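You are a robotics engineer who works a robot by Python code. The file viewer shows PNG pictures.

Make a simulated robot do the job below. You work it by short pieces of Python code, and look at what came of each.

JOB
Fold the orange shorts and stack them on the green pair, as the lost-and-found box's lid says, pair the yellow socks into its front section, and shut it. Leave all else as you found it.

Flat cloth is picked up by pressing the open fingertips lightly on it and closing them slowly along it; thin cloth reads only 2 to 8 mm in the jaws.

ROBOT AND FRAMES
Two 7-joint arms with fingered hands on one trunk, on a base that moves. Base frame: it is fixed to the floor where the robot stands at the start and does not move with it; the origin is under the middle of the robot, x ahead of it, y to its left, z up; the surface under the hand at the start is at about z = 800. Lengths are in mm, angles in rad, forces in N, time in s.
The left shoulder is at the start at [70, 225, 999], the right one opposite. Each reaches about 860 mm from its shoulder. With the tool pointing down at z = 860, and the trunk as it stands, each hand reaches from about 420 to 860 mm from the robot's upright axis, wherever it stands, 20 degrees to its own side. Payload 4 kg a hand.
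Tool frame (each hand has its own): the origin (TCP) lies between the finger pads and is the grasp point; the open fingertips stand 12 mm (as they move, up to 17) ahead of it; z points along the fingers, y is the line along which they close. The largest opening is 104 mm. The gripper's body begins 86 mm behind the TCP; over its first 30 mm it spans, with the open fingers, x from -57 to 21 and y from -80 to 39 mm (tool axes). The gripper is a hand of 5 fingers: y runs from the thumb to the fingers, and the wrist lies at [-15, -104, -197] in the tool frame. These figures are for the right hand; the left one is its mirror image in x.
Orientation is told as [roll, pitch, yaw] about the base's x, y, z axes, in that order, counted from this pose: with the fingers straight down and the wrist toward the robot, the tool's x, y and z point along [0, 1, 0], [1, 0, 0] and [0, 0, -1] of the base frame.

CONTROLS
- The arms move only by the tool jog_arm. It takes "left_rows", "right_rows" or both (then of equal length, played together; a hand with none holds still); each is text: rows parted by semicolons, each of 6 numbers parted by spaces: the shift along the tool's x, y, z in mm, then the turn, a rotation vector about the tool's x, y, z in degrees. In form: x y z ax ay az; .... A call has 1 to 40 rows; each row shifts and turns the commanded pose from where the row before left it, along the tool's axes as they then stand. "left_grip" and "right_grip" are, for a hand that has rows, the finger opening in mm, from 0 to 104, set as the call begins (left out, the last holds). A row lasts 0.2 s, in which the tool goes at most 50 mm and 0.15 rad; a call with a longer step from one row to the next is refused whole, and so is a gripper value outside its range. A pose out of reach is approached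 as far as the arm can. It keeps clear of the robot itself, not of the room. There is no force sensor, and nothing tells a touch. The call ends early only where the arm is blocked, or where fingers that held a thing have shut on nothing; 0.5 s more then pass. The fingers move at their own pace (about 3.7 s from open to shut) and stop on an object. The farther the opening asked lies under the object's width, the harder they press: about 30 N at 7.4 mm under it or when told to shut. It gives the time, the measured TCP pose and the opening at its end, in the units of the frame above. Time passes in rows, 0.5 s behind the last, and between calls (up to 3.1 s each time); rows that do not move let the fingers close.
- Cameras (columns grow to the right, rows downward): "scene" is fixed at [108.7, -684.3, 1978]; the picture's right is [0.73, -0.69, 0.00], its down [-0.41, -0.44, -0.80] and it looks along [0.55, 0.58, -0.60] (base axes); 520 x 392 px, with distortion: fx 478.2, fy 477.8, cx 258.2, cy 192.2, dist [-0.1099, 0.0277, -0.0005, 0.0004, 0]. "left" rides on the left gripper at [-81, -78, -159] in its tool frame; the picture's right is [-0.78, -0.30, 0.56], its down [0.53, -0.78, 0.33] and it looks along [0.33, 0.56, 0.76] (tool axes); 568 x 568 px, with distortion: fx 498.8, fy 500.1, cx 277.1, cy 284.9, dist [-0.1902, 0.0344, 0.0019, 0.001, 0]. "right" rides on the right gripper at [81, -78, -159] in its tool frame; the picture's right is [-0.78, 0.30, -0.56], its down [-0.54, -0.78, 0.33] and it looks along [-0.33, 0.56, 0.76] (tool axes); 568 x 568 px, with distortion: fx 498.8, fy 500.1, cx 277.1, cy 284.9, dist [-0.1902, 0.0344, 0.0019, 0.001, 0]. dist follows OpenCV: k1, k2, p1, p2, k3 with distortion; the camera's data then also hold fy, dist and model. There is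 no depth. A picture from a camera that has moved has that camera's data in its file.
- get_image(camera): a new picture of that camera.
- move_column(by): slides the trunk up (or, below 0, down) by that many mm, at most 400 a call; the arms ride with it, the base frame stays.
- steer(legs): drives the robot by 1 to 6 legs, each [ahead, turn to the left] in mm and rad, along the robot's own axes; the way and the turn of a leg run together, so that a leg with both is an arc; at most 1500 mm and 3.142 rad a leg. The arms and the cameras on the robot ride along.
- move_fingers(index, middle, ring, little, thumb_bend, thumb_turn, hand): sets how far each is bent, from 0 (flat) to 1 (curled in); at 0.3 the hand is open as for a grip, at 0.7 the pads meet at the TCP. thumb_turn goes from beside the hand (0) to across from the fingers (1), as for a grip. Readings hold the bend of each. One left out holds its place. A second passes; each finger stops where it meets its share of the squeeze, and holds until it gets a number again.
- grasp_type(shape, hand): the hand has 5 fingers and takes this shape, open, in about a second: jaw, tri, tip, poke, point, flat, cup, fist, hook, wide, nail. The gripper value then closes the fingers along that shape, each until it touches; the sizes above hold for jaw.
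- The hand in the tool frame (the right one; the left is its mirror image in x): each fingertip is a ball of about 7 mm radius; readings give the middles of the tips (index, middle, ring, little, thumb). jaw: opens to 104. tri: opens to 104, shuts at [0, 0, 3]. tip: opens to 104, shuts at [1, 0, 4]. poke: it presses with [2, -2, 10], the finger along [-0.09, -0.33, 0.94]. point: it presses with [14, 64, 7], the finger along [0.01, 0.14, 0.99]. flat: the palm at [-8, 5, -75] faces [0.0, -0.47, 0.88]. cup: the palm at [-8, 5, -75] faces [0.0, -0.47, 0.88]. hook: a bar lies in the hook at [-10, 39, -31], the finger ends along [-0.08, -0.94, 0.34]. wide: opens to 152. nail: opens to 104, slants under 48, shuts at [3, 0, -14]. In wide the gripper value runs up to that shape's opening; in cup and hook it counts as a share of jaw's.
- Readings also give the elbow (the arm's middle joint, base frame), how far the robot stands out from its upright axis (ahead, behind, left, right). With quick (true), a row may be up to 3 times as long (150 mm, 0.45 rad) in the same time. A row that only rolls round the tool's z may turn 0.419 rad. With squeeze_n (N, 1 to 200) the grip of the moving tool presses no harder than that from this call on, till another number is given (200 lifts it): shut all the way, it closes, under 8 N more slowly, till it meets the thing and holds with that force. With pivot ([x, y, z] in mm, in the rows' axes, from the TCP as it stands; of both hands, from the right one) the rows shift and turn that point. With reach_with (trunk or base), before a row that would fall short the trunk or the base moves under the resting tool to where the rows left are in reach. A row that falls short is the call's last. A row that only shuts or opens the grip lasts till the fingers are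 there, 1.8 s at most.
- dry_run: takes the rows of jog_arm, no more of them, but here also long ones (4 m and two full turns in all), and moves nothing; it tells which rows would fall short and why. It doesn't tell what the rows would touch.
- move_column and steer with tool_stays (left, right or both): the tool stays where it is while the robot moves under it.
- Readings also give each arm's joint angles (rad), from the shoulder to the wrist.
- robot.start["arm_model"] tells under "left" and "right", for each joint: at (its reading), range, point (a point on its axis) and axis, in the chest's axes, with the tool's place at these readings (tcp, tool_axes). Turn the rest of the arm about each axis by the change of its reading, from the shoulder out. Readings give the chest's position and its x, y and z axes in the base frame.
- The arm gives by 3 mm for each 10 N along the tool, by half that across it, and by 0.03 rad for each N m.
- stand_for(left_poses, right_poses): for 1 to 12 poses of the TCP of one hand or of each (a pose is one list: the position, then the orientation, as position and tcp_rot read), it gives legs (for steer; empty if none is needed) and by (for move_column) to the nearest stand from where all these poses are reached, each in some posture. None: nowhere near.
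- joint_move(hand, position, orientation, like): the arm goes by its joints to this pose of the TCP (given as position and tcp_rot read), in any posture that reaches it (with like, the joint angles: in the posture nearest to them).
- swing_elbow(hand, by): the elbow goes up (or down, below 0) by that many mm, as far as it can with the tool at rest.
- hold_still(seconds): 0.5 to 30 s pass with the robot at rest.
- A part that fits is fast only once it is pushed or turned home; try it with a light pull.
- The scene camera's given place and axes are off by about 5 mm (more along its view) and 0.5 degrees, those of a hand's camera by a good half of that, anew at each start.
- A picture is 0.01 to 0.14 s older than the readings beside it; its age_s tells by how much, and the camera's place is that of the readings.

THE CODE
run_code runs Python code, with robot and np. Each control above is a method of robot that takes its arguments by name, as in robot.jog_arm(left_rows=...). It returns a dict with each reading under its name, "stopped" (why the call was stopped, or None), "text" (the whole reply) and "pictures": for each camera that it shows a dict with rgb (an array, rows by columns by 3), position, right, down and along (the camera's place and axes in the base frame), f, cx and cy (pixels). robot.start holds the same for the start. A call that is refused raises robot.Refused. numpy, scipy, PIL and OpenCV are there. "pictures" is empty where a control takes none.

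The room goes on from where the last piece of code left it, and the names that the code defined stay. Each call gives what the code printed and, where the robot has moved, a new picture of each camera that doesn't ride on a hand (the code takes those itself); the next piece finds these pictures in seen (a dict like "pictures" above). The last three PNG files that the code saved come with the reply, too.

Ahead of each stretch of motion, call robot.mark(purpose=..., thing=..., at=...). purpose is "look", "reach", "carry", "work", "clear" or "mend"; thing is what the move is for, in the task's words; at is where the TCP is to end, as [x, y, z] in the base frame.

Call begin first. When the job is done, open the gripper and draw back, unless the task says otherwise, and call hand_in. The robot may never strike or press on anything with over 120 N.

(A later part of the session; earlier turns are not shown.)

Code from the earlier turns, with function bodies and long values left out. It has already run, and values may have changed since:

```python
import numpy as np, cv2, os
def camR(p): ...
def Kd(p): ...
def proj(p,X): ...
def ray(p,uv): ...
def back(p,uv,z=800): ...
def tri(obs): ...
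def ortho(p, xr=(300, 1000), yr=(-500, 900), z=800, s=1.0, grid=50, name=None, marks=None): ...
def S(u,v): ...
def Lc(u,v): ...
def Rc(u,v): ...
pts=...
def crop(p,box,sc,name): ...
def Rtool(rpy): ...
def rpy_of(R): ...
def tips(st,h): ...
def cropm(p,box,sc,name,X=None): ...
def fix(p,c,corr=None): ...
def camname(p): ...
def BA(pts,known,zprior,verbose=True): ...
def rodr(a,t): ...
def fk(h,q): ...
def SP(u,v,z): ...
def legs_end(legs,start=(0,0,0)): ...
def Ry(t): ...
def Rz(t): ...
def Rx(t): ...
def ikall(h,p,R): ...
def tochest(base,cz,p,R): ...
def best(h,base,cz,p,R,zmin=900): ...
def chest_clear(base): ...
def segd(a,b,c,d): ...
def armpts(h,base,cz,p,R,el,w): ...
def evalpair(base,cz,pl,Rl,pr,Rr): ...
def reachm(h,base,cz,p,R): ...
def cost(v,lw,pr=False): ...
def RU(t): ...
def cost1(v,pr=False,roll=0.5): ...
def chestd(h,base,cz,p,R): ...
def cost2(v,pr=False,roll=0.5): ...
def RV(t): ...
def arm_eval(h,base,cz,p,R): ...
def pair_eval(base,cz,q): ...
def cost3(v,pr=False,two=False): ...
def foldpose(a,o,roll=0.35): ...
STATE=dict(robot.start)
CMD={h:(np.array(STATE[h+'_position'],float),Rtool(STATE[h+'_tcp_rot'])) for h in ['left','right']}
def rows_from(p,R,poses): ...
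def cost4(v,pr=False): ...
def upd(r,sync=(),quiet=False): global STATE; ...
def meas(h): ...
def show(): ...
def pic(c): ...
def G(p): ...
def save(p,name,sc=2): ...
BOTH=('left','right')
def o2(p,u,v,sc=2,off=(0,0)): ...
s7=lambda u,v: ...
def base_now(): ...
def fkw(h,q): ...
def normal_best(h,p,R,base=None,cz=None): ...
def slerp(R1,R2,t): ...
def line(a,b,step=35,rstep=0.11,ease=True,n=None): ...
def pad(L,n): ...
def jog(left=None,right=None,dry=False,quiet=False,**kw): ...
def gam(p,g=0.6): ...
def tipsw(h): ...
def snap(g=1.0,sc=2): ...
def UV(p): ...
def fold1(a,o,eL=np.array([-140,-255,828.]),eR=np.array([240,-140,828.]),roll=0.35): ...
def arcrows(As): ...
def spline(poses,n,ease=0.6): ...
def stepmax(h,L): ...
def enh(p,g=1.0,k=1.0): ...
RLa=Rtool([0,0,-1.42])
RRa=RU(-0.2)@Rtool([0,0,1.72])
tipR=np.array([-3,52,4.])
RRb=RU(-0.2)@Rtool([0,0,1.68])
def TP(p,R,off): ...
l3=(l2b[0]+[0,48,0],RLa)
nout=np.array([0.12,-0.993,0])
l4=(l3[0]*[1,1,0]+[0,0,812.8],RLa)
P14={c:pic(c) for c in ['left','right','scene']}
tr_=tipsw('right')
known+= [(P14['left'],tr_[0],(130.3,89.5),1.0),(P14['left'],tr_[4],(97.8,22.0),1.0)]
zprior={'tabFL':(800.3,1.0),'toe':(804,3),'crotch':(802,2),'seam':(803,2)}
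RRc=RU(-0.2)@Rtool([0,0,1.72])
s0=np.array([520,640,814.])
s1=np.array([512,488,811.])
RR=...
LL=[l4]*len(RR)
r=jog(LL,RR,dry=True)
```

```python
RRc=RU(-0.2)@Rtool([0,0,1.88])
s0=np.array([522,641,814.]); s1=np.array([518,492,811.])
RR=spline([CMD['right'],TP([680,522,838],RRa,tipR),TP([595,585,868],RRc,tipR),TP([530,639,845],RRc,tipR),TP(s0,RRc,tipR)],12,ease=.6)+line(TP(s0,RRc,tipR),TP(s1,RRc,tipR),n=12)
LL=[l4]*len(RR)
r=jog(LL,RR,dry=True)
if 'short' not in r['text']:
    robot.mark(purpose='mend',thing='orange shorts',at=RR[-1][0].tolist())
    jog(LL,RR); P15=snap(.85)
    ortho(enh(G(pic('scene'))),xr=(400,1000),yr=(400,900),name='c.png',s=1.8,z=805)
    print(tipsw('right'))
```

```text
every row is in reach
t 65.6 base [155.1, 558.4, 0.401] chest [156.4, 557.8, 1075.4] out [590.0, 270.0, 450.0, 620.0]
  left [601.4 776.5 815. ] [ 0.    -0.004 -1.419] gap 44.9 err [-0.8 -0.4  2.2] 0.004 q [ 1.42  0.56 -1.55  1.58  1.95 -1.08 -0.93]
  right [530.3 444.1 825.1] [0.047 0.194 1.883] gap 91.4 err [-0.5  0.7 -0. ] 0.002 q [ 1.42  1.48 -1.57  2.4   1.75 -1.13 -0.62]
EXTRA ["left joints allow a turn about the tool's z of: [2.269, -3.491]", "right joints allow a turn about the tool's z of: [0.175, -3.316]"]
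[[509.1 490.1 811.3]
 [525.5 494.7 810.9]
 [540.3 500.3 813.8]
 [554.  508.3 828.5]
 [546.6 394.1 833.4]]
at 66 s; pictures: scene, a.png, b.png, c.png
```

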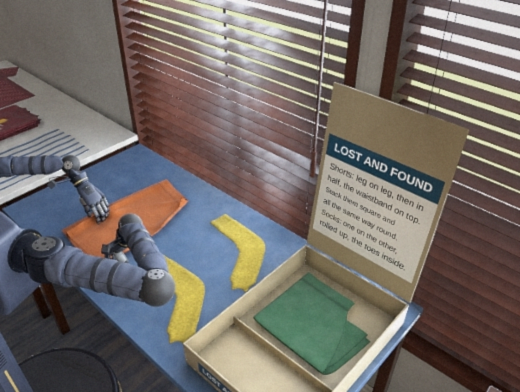

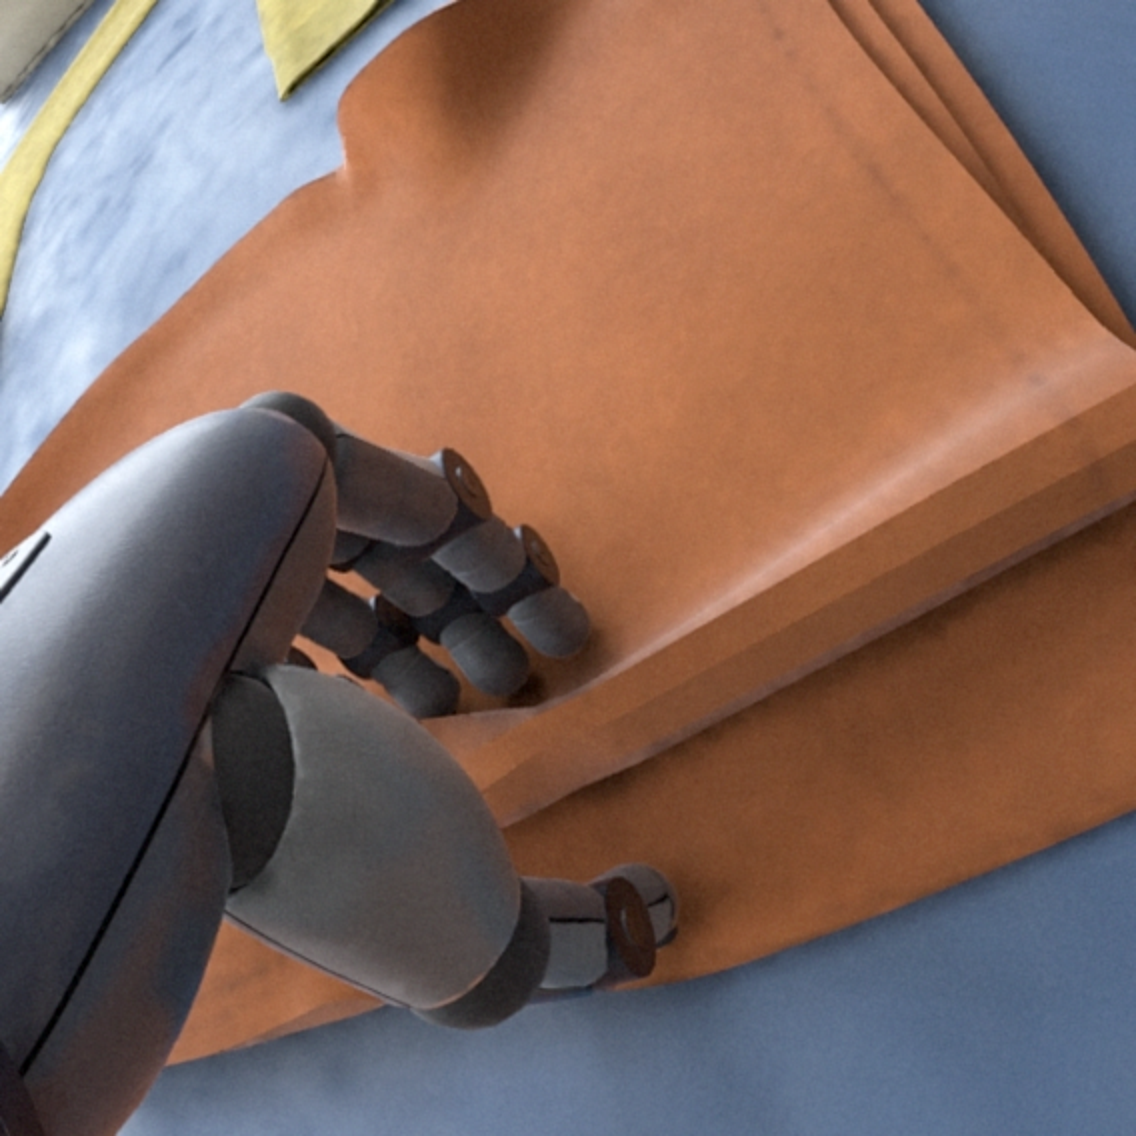

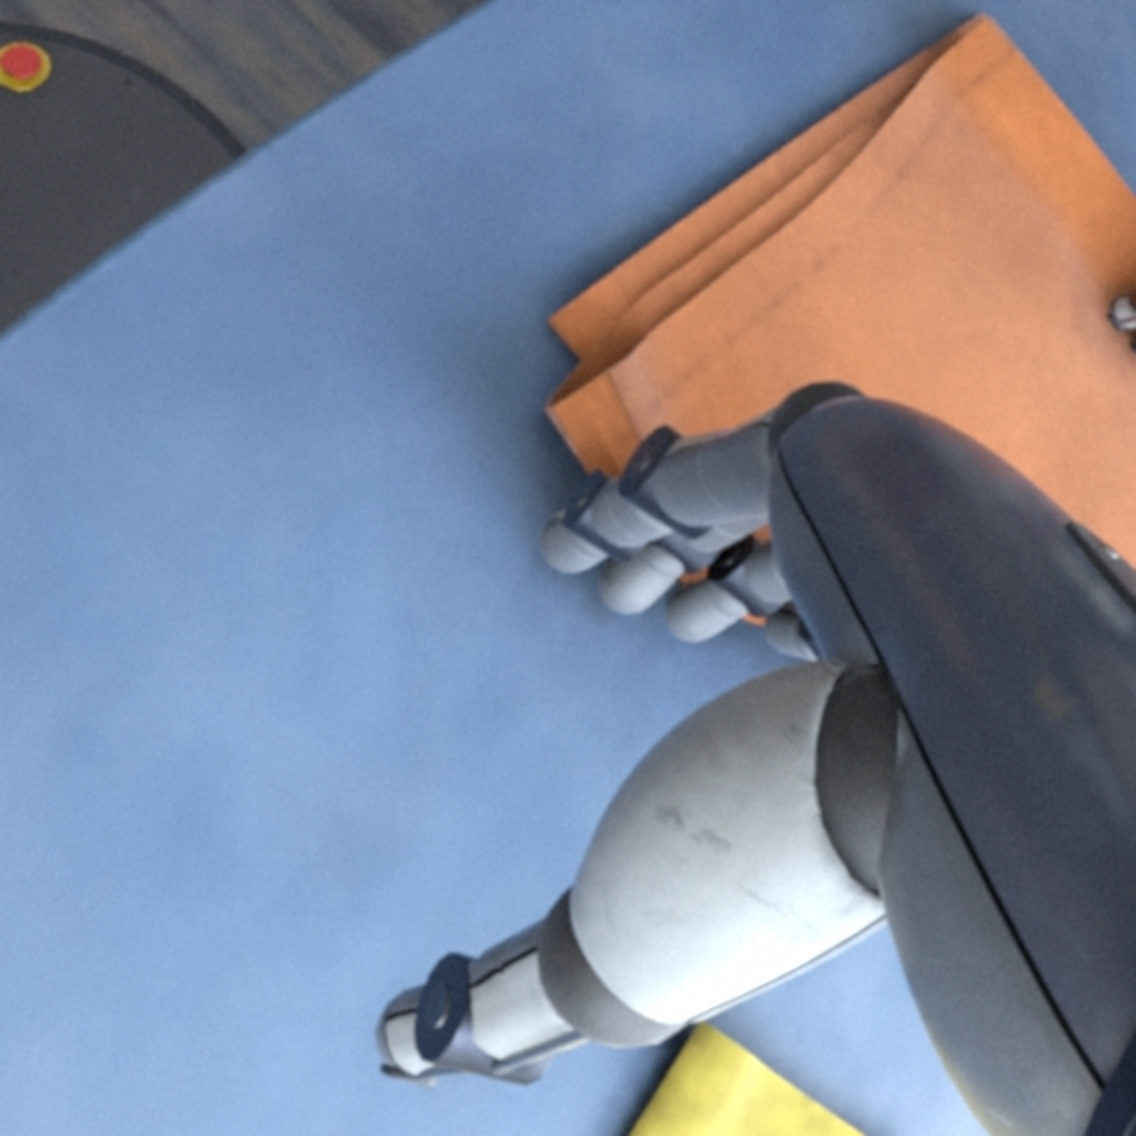

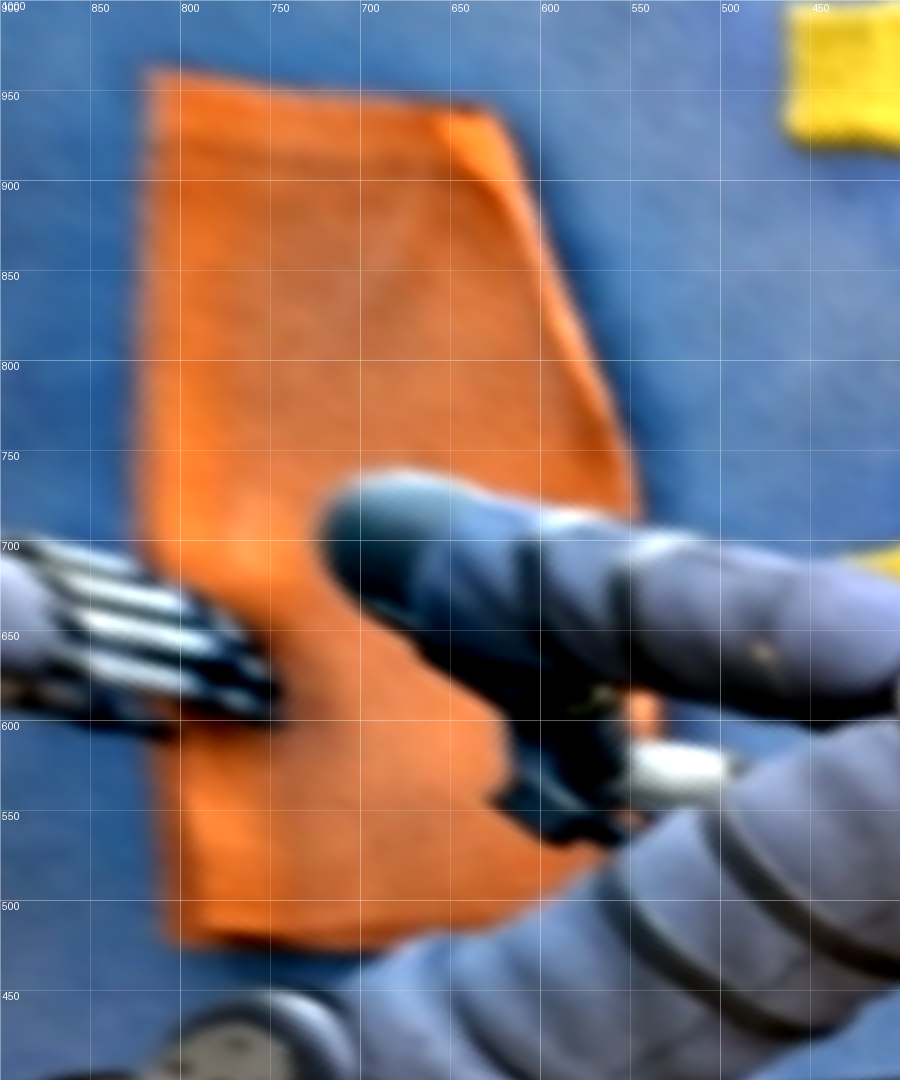

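```python
yaw0=-0.03
def RLm(y=yaw0,pitch=0.0): return Rz(y)@Ry(-pitch)@Rx(-0.10)@Rtool([0,0,-0.12])@Rx(0.0)
def RRm(y=yaw0,pitch=0.0): return Rz(y)@Ry(-pitch)@Rx(0.10)@Rtool([0,0,0.12])@Rx(0.0)
mL=np.array([712,782,0.]); mR=np.array([706,583,0.])
for R,h,t in [(RLm(),'left',[[-6.5,35,3.8],[11,35,3.7],[27,36,0],[0,-35,3.5]]),(RRm(),'right',[[6.5,35,3.8],[-11,35,3.7],[-27,36,0],[0,-35,3.5]])]:
    print(h,(np.array(t)@R.T).round(1).tolist(),(R@np.array([-81 if h=='left' else 81,-78,-159])).round())
pL=(mL+[0,0,885],RLm()); pR=(mR+[0,0,885],RRm())
LL=spline([CMD['left'],(CMD['left'][0]+[4,0,45],RLa),(np.array([670,795,895.]),Rtool([0,0,-0.7])),pL],20,ease=.4)
RR=spline([CMD['right'],(CMD['right'][0]+[15,-4,45],RRc),(np.array([660,490,895.]),Rtool([0,0,0.9])),pR],20,ease=.4)
print(stepmax('left',LL),stepmax('right',RR))
for i in [5,10,15,19]: print(np.round(pair_eval(*base_now(),[*LL[i],*RR[i]]),2))
r=jog(LL+[(mL+[0,0,813],RLm()),(mL+[0,0,1150],RLm())],RR+[(mR+[0,0,813],RRm()),(mR+[0,0,1150],RRm())],dry=True)
pts['divL']=[S(724,969),Lc(945,584)]
print(tri([(G(p),uv) for p,uv in pts['divL']])); pts.pop('divL')
ps=pic('scene'); cropm(ps,(170,220,440,392),5,'a.png')
```

```text
left [[33.6, -12.0, -2.7], [36.2, 5.2, -4.4], [39.6, 21.2, -2.2], [-34.6, 4.9, -3.9]] [-89. -52. 165.]
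right [[34.3, 9.9, -2.7], [35.9, -7.4, -4.4], [38.3, -23.5, -2.2], [-34.8, -2.8, -3.9]] [-85.  57. 165.]
(17, np.float64(0.086)) (22, np.float64(0.119))
[0.9  0.2  1.36 0.57]
[0.91 0.22 1.19 0.72]
[0.9  0.26 0.33 1.08]
[ 0.85  0.35 -0.27  1.11]
every row is in reach
(array([706.2,  37.9, 780.8]), [2.2, 2.2])
at 66 s; pictures: scene, a.png
```

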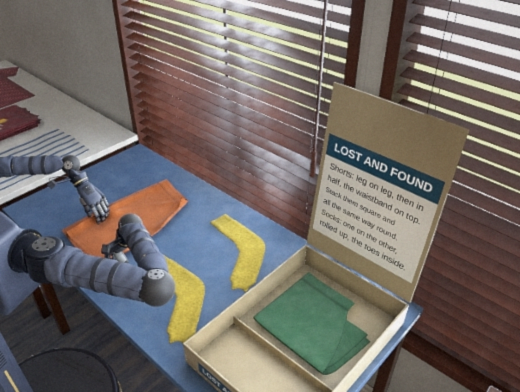

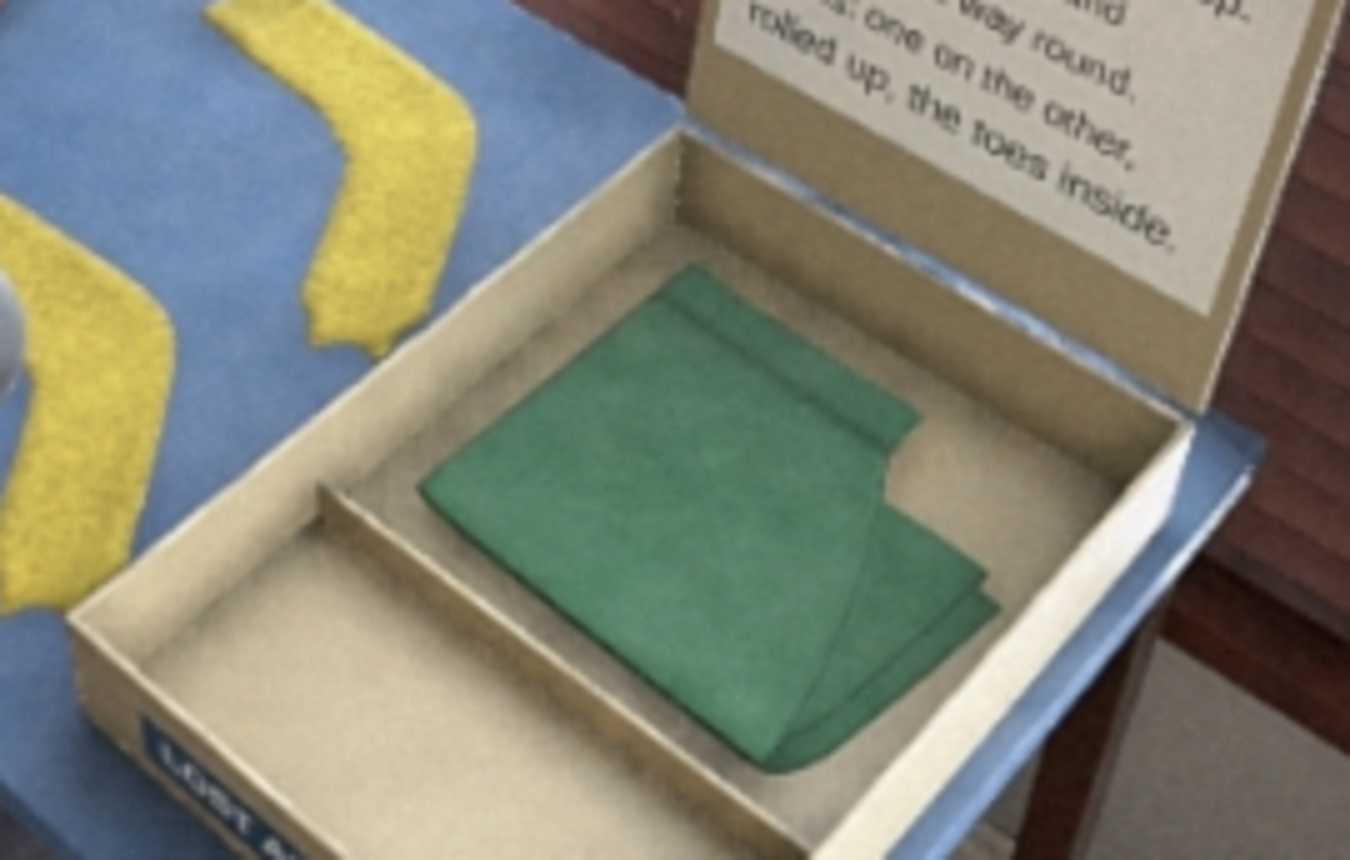

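```python
robot.mark(purpose='reach',thing='orange shorts',at=pL[0].tolist())
jog(LL,RR,left_grip=62,right_grip=62); P16=snap(.85)
ortho(enh(G(pic('scene'))),xr=(400,1000),yr=(400,900),name='c.png',s=1.8,z=807,marks=list(tipsw('left'))+list(tipsw('right')))
```

```text
t 70.1 base [155.1, 558.4, 0.401] chest [156.7, 558.0, 1072.1] out [670.0, 270.0, 420.0, 540.0]
  left [712.1 781.6 885.3] [-0.098 -0.009 -0.15 ] gap 63.6 err [ 0.1 -0.4  0.3] 0.003 q [ 1.7   0.44 -1.72  1.58  1.33 -0.89  0.75]
  right [705.6 584.1 885. ] [ 0.099 -0.016  0.089] gap 61.8 err [-0.4  1.1  0. ] 0.004 q [ 1.56  0.92 -1.54  2.17  0.92 -1.5   1.6 ]
EXTRA ["left joints allow a turn about the tool's z of: [1.745, -2.269]", "right joints allow a turn about the tool's z of: [1.571, -4.189]"]
at 70 s; pictures: scene, a.png, b.png, c.png
```

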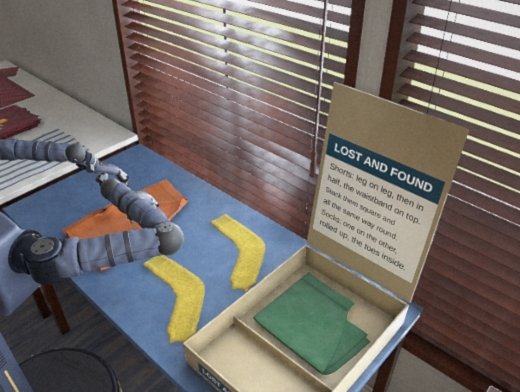

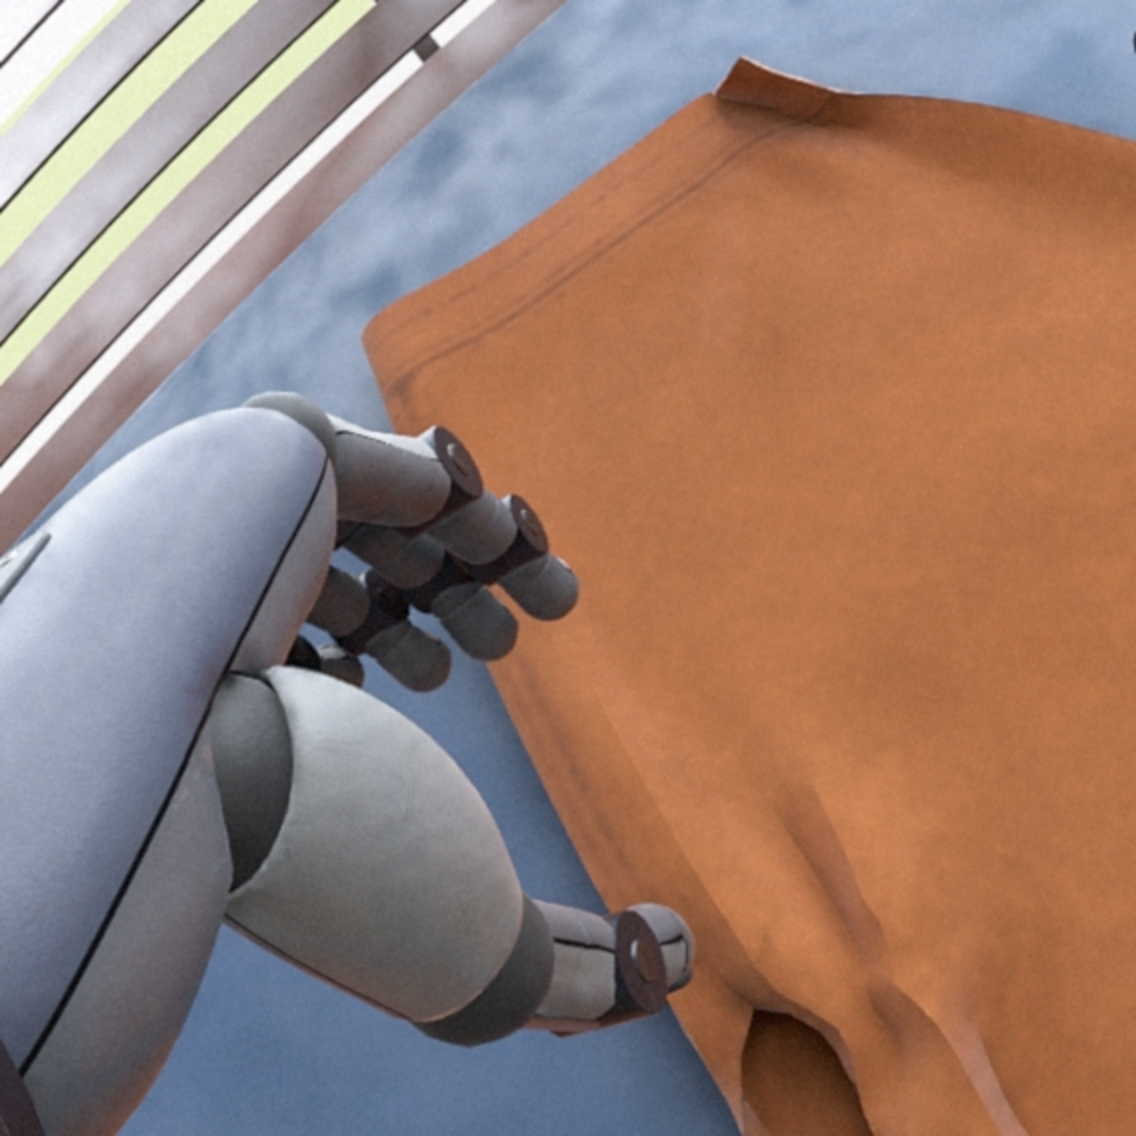

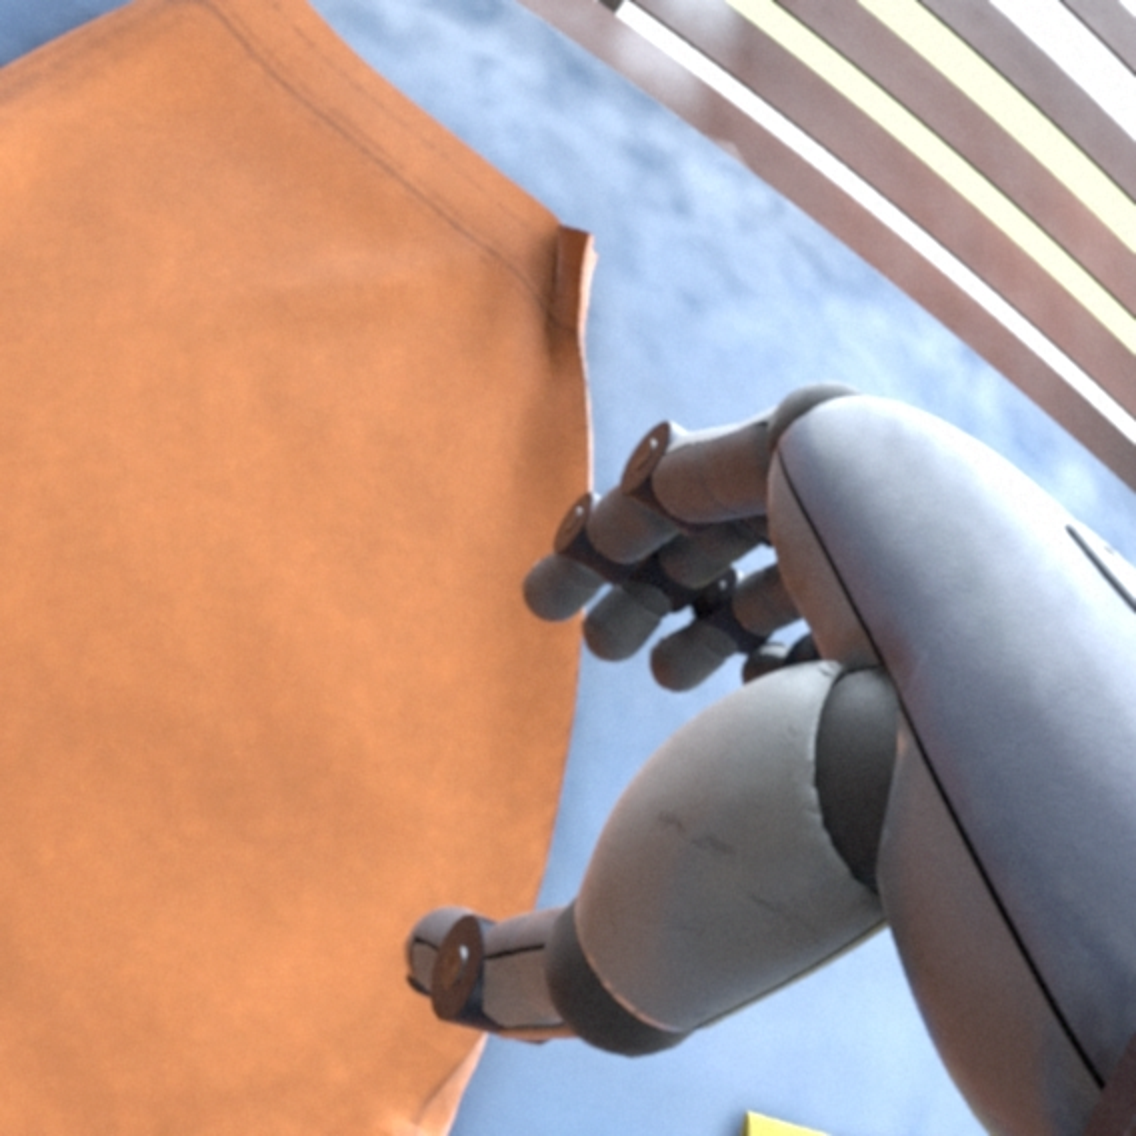

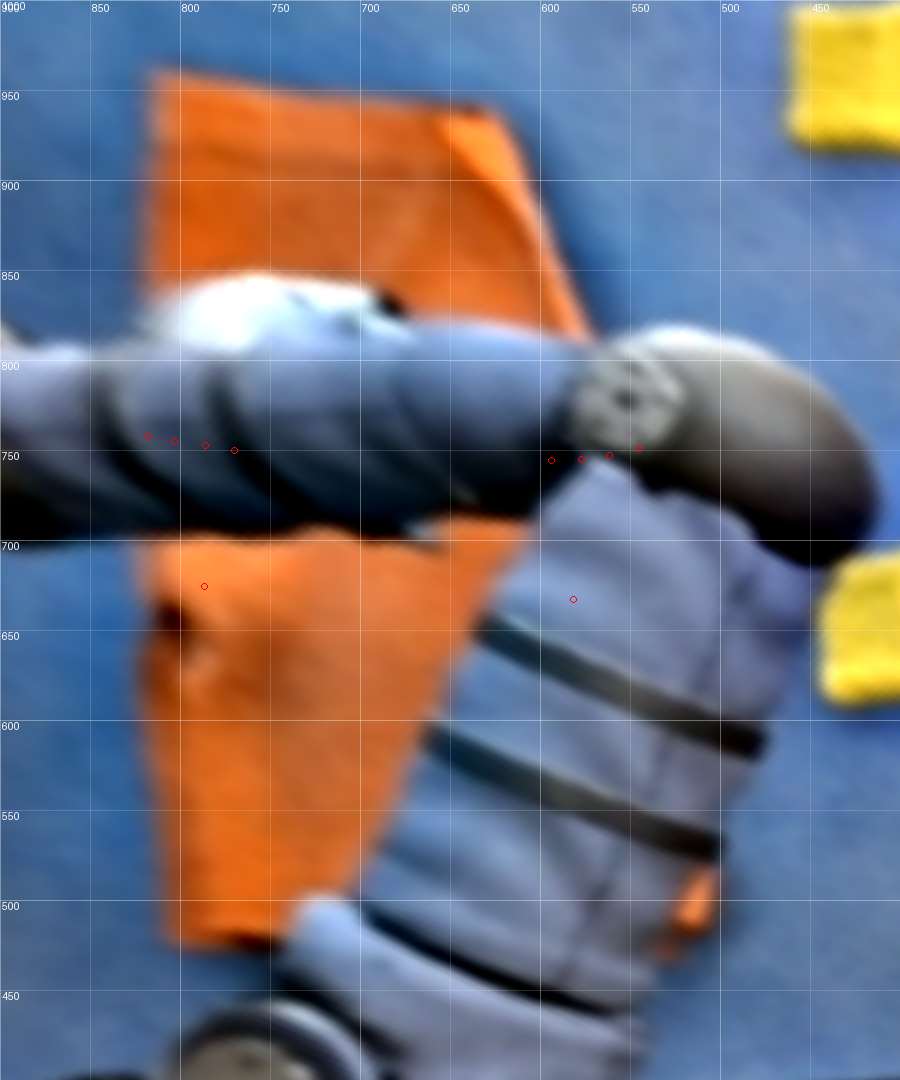

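```python
mL=np.array([709,785,0.]); mR=np.array([704,588,0.])
zs=[865,842,826,818,814,812.5]
LL=[(mL+[0,0,z],RLm()) for z in zs]; RR=[(mR+[0,0,z],RRm()) for z in zs]
robot.mark(purpose='reach',thing='orange shorts',at=LL[-1][0].tolist())
jog(LL,RR); print(tipsw('left')[:,2],tipsw('right')[:,2])
jog([LL[-1]]*12,[RR[-1]]*12,left_grip=0,right_grip=0)
for h in BOTH: print(STATE[h+'_fingertips'])
P17=snap(.85)
cropm(pic('scene'),(0,100,230,300),6,'c.png')
```

```text
t 71.7 base [155.1, 558.4, 0.401] chest [155.9, 557.8, 1072.3] out [670.0, 270.0, 420.0, 540.0]
  left [708.9 784.2 815.2] [-0.096 -0.016 -0.152] gap 61.1 err [-0.1 -0.8  2.7] 0.006 q [ 1.59  0.43 -1.79  1.57  1.19 -0.78  0.82]
  right [704.4 588.8 815.3] [ 0.1   -0.017  0.091] gap 61.9 err [0.4 0.8 2.8] 0.005 q [ 1.41  0.9  -1.61  2.14  0.73 -1.42  1.67]
EXTRA ["left joints allow a turn about the tool's z of: [1.745, -2.269]", "right joints allow a turn about the tool's z of: [1.571, -4.189]"]
[812.4 811.6 812.9 823.2 811.4] [813.1 812.  813.  823.7 811.5]
t 77.2 base [155.1, 558.4, 0.401] chest [155.2, 557.8, 1072.2] out [650.0, 270.0, 420.0, 540.0]
  left [708.1 784.2 816.3] [-0.098 -0.014 -0.152] gap 0.0 err [-0.9 -0.8  3.8] 0.004 q [ 1.59  0.43 -1.79  1.57  1.19 -0.79  0.82]
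  right [703.5 589.4 816.2] [ 0.101 -0.019  0.091] gap 0.0 err [-0.5  1.4  3.7] 0.007 q [ 1.41  0.9  -1.61  2.14  0.73 -1.42  1.67]
EXTRA ["left joints allow a turn about the tool's z of: [1.745, -2.269]", "right joints allow a turn about the tool's z of: [1.571, -4.189]"]
[[-5.9, 1.6, 4.3], [10.3, 4.3, 1.5], [27.1, 1.2, 0.7], [41.8, 2.4, -11.7], [-0.1, -13.7, 3.2]]
[[5.4, 1.9, 3.3], [-11.1, 3.9, 3.1], [-28.1, 0.3, 0.7], [-42.0, 1.9, -11.8], [-0.7, -13.8, 3.3]]
at 77 s; pictures: scene, a.png, b.png, c.png
```

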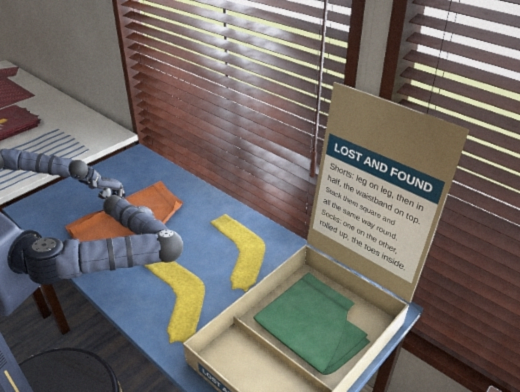

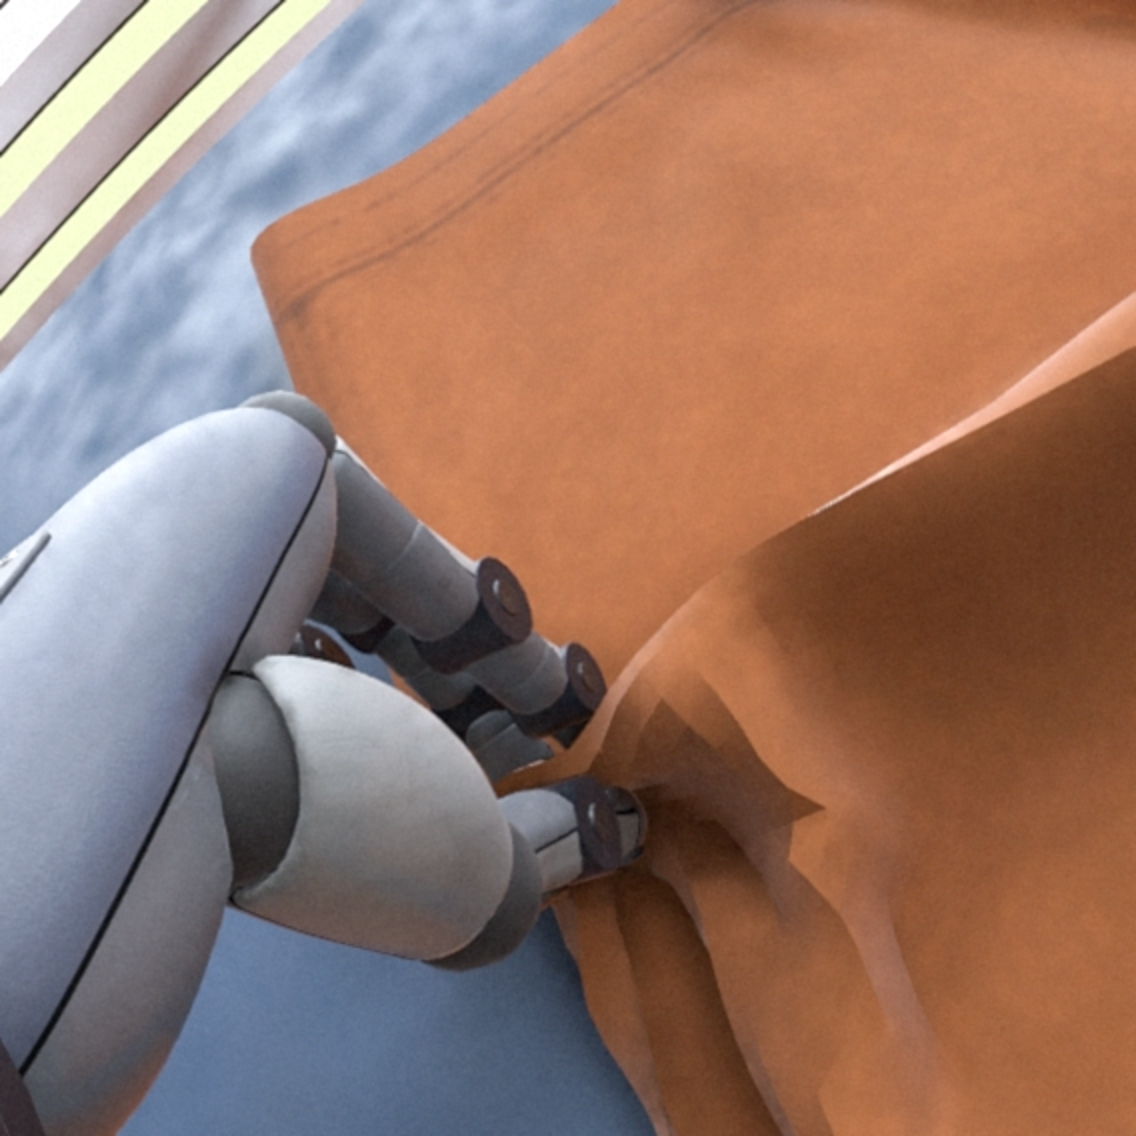

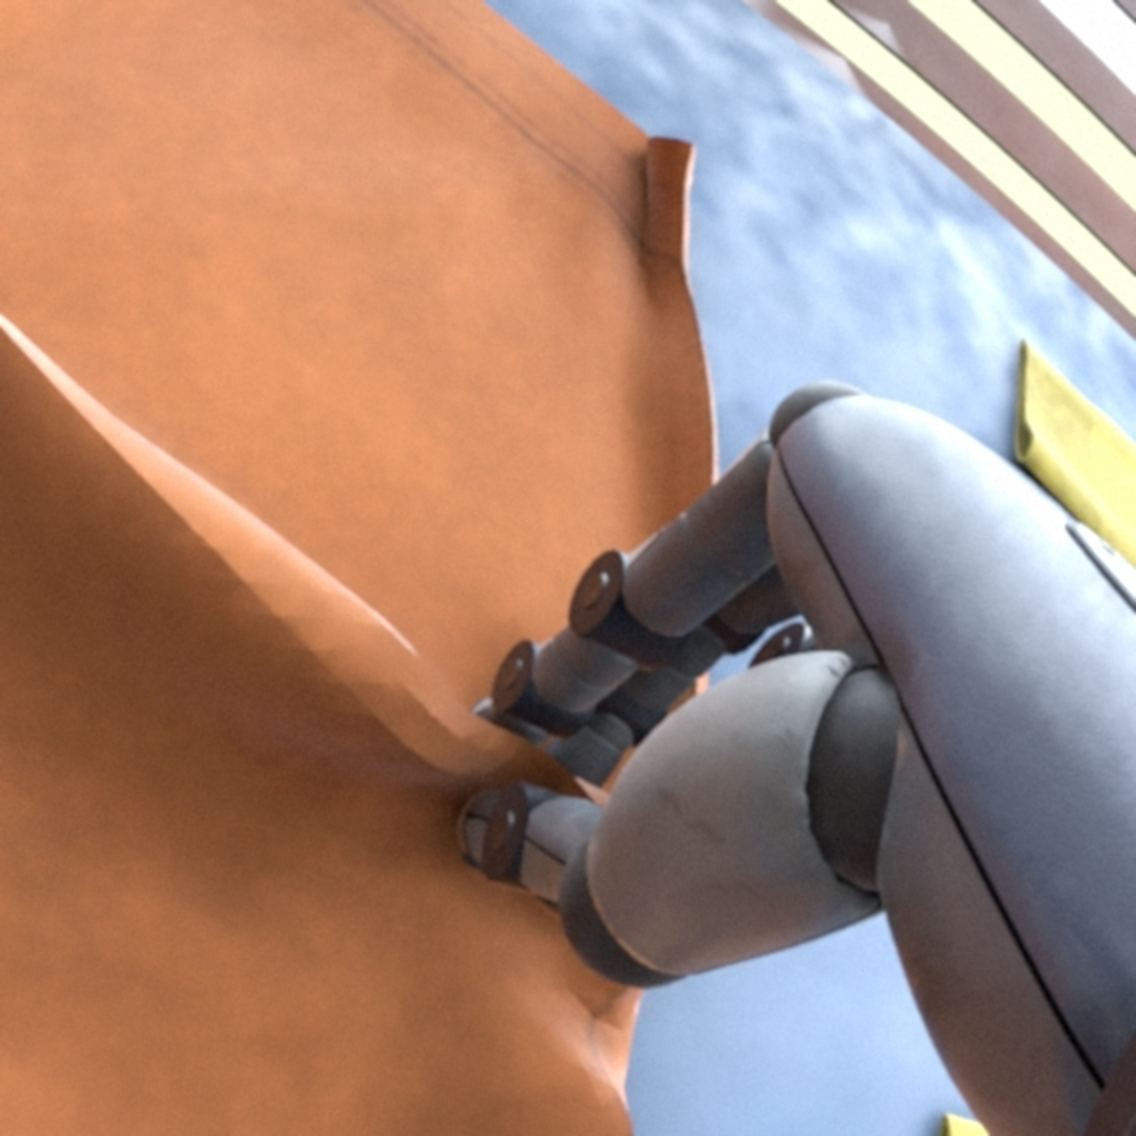

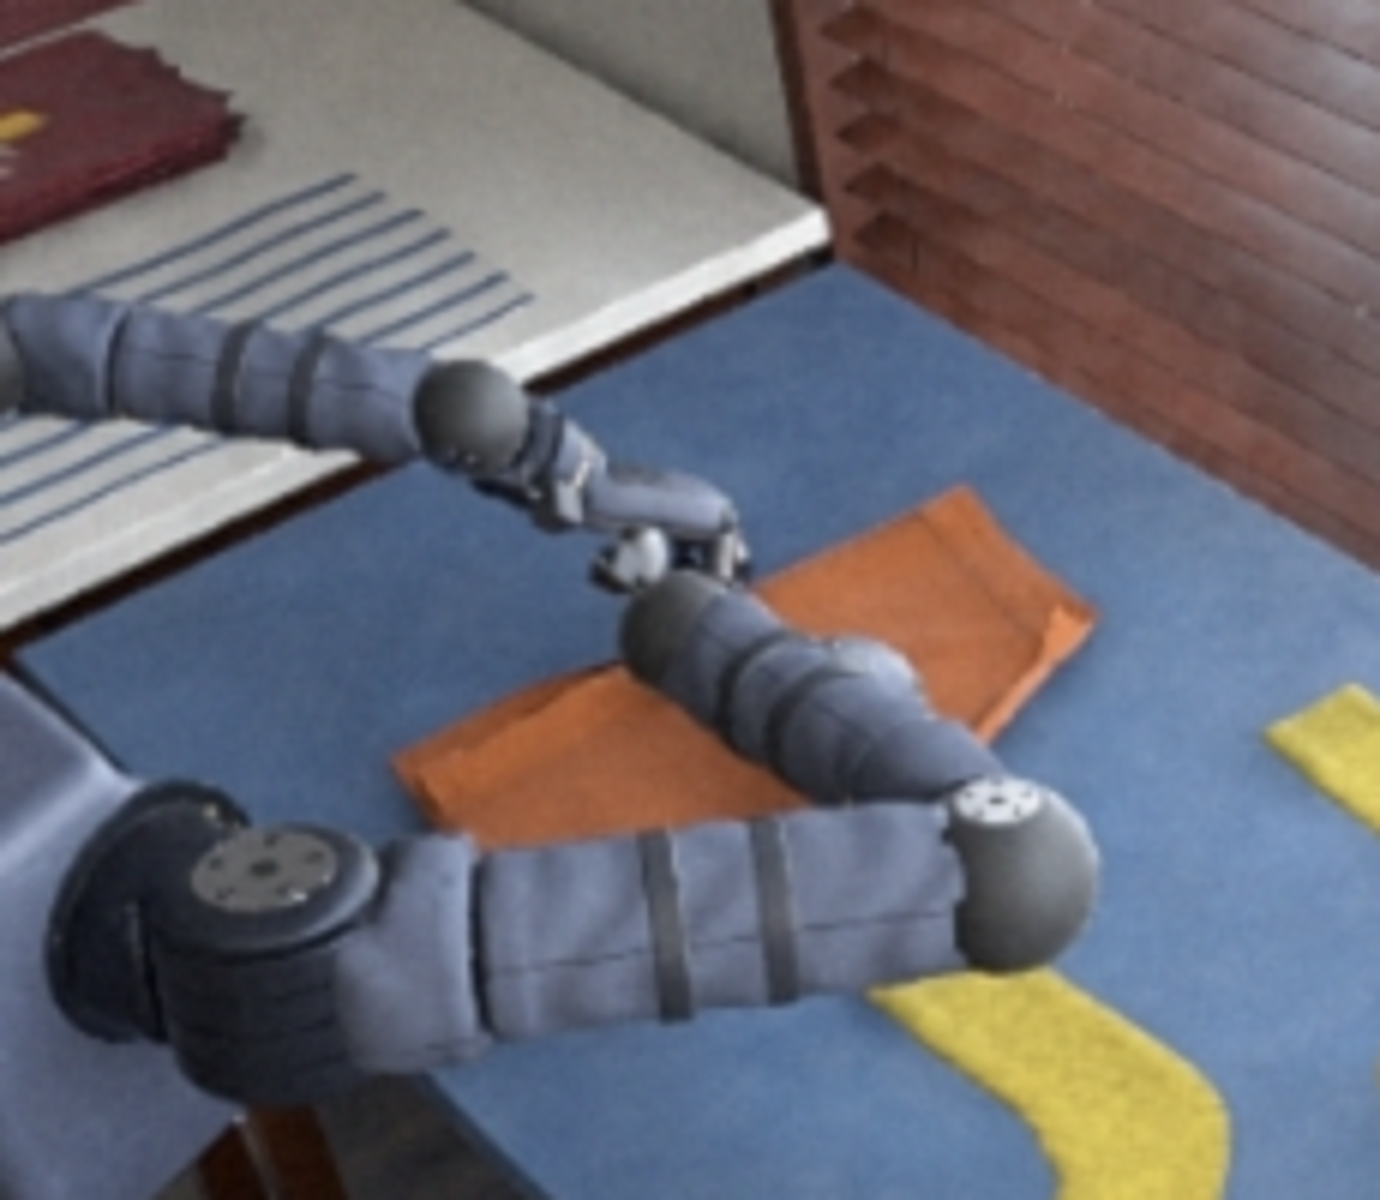

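```python
zs=[818,828,845,868,893,915,930]
LL=[(mL+[0,0,z],RLm()) for z in zs]; RR=[(mR+[0,0,z],RRm()) for z in zs]
robot.mark(purpose='work',thing='orange shorts',at=(mL+[0,0,1150]).tolist())
jog(LL,RR)
for h in BOTH: print(STATE[h+'_fingertips'])
P18=snap(.85)
cropm(pic('scene'),(0,100,230,300),6,'c.png')
```

```text
t 79.0 base [155.1, 558.4, 0.401] chest [156.7, 558.0, 1072.0] out [650.0, 270.0, 420.0, 540.0]
  left [708.8 784.8 930.1] [-0.098 -0.01  -0.152] gap 0.0 err [-0.2 -0.2  0.1] 0.003 q [ 1.77  0.45 -1.69  1.58  1.42 -0.95  0.71]
  right [704.1 588.8 930.7] [ 0.098 -0.016  0.091] gap 0.0 err [0.1 0.8 0.7] 0.005 q [ 1.63  0.9  -1.47  2.15  1.03 -1.57  1.56]
EXTRA ["left joints allow a turn about the tool's z of: [1.745, -2.269]", "right joints allow a turn about the tool's z of: [2.094, -4.189]"]
[[-5.9, 1.6, 4.3], [12.8, 3.8, 3.0], [27.1, 1.2, 0.7], [41.8, 2.4, -11.7], [0.5, -12.6, 3.2]]
[[5.4, 1.9, 3.3], [-11.1, 3.9, 3.1], [-28.1, 0.3, 0.7], [-42.0, 1.9, -11.8], [-0.7, -13.8, 3.3]]
at 79 s; pictures: scene, a.png, b.png, c.png
```

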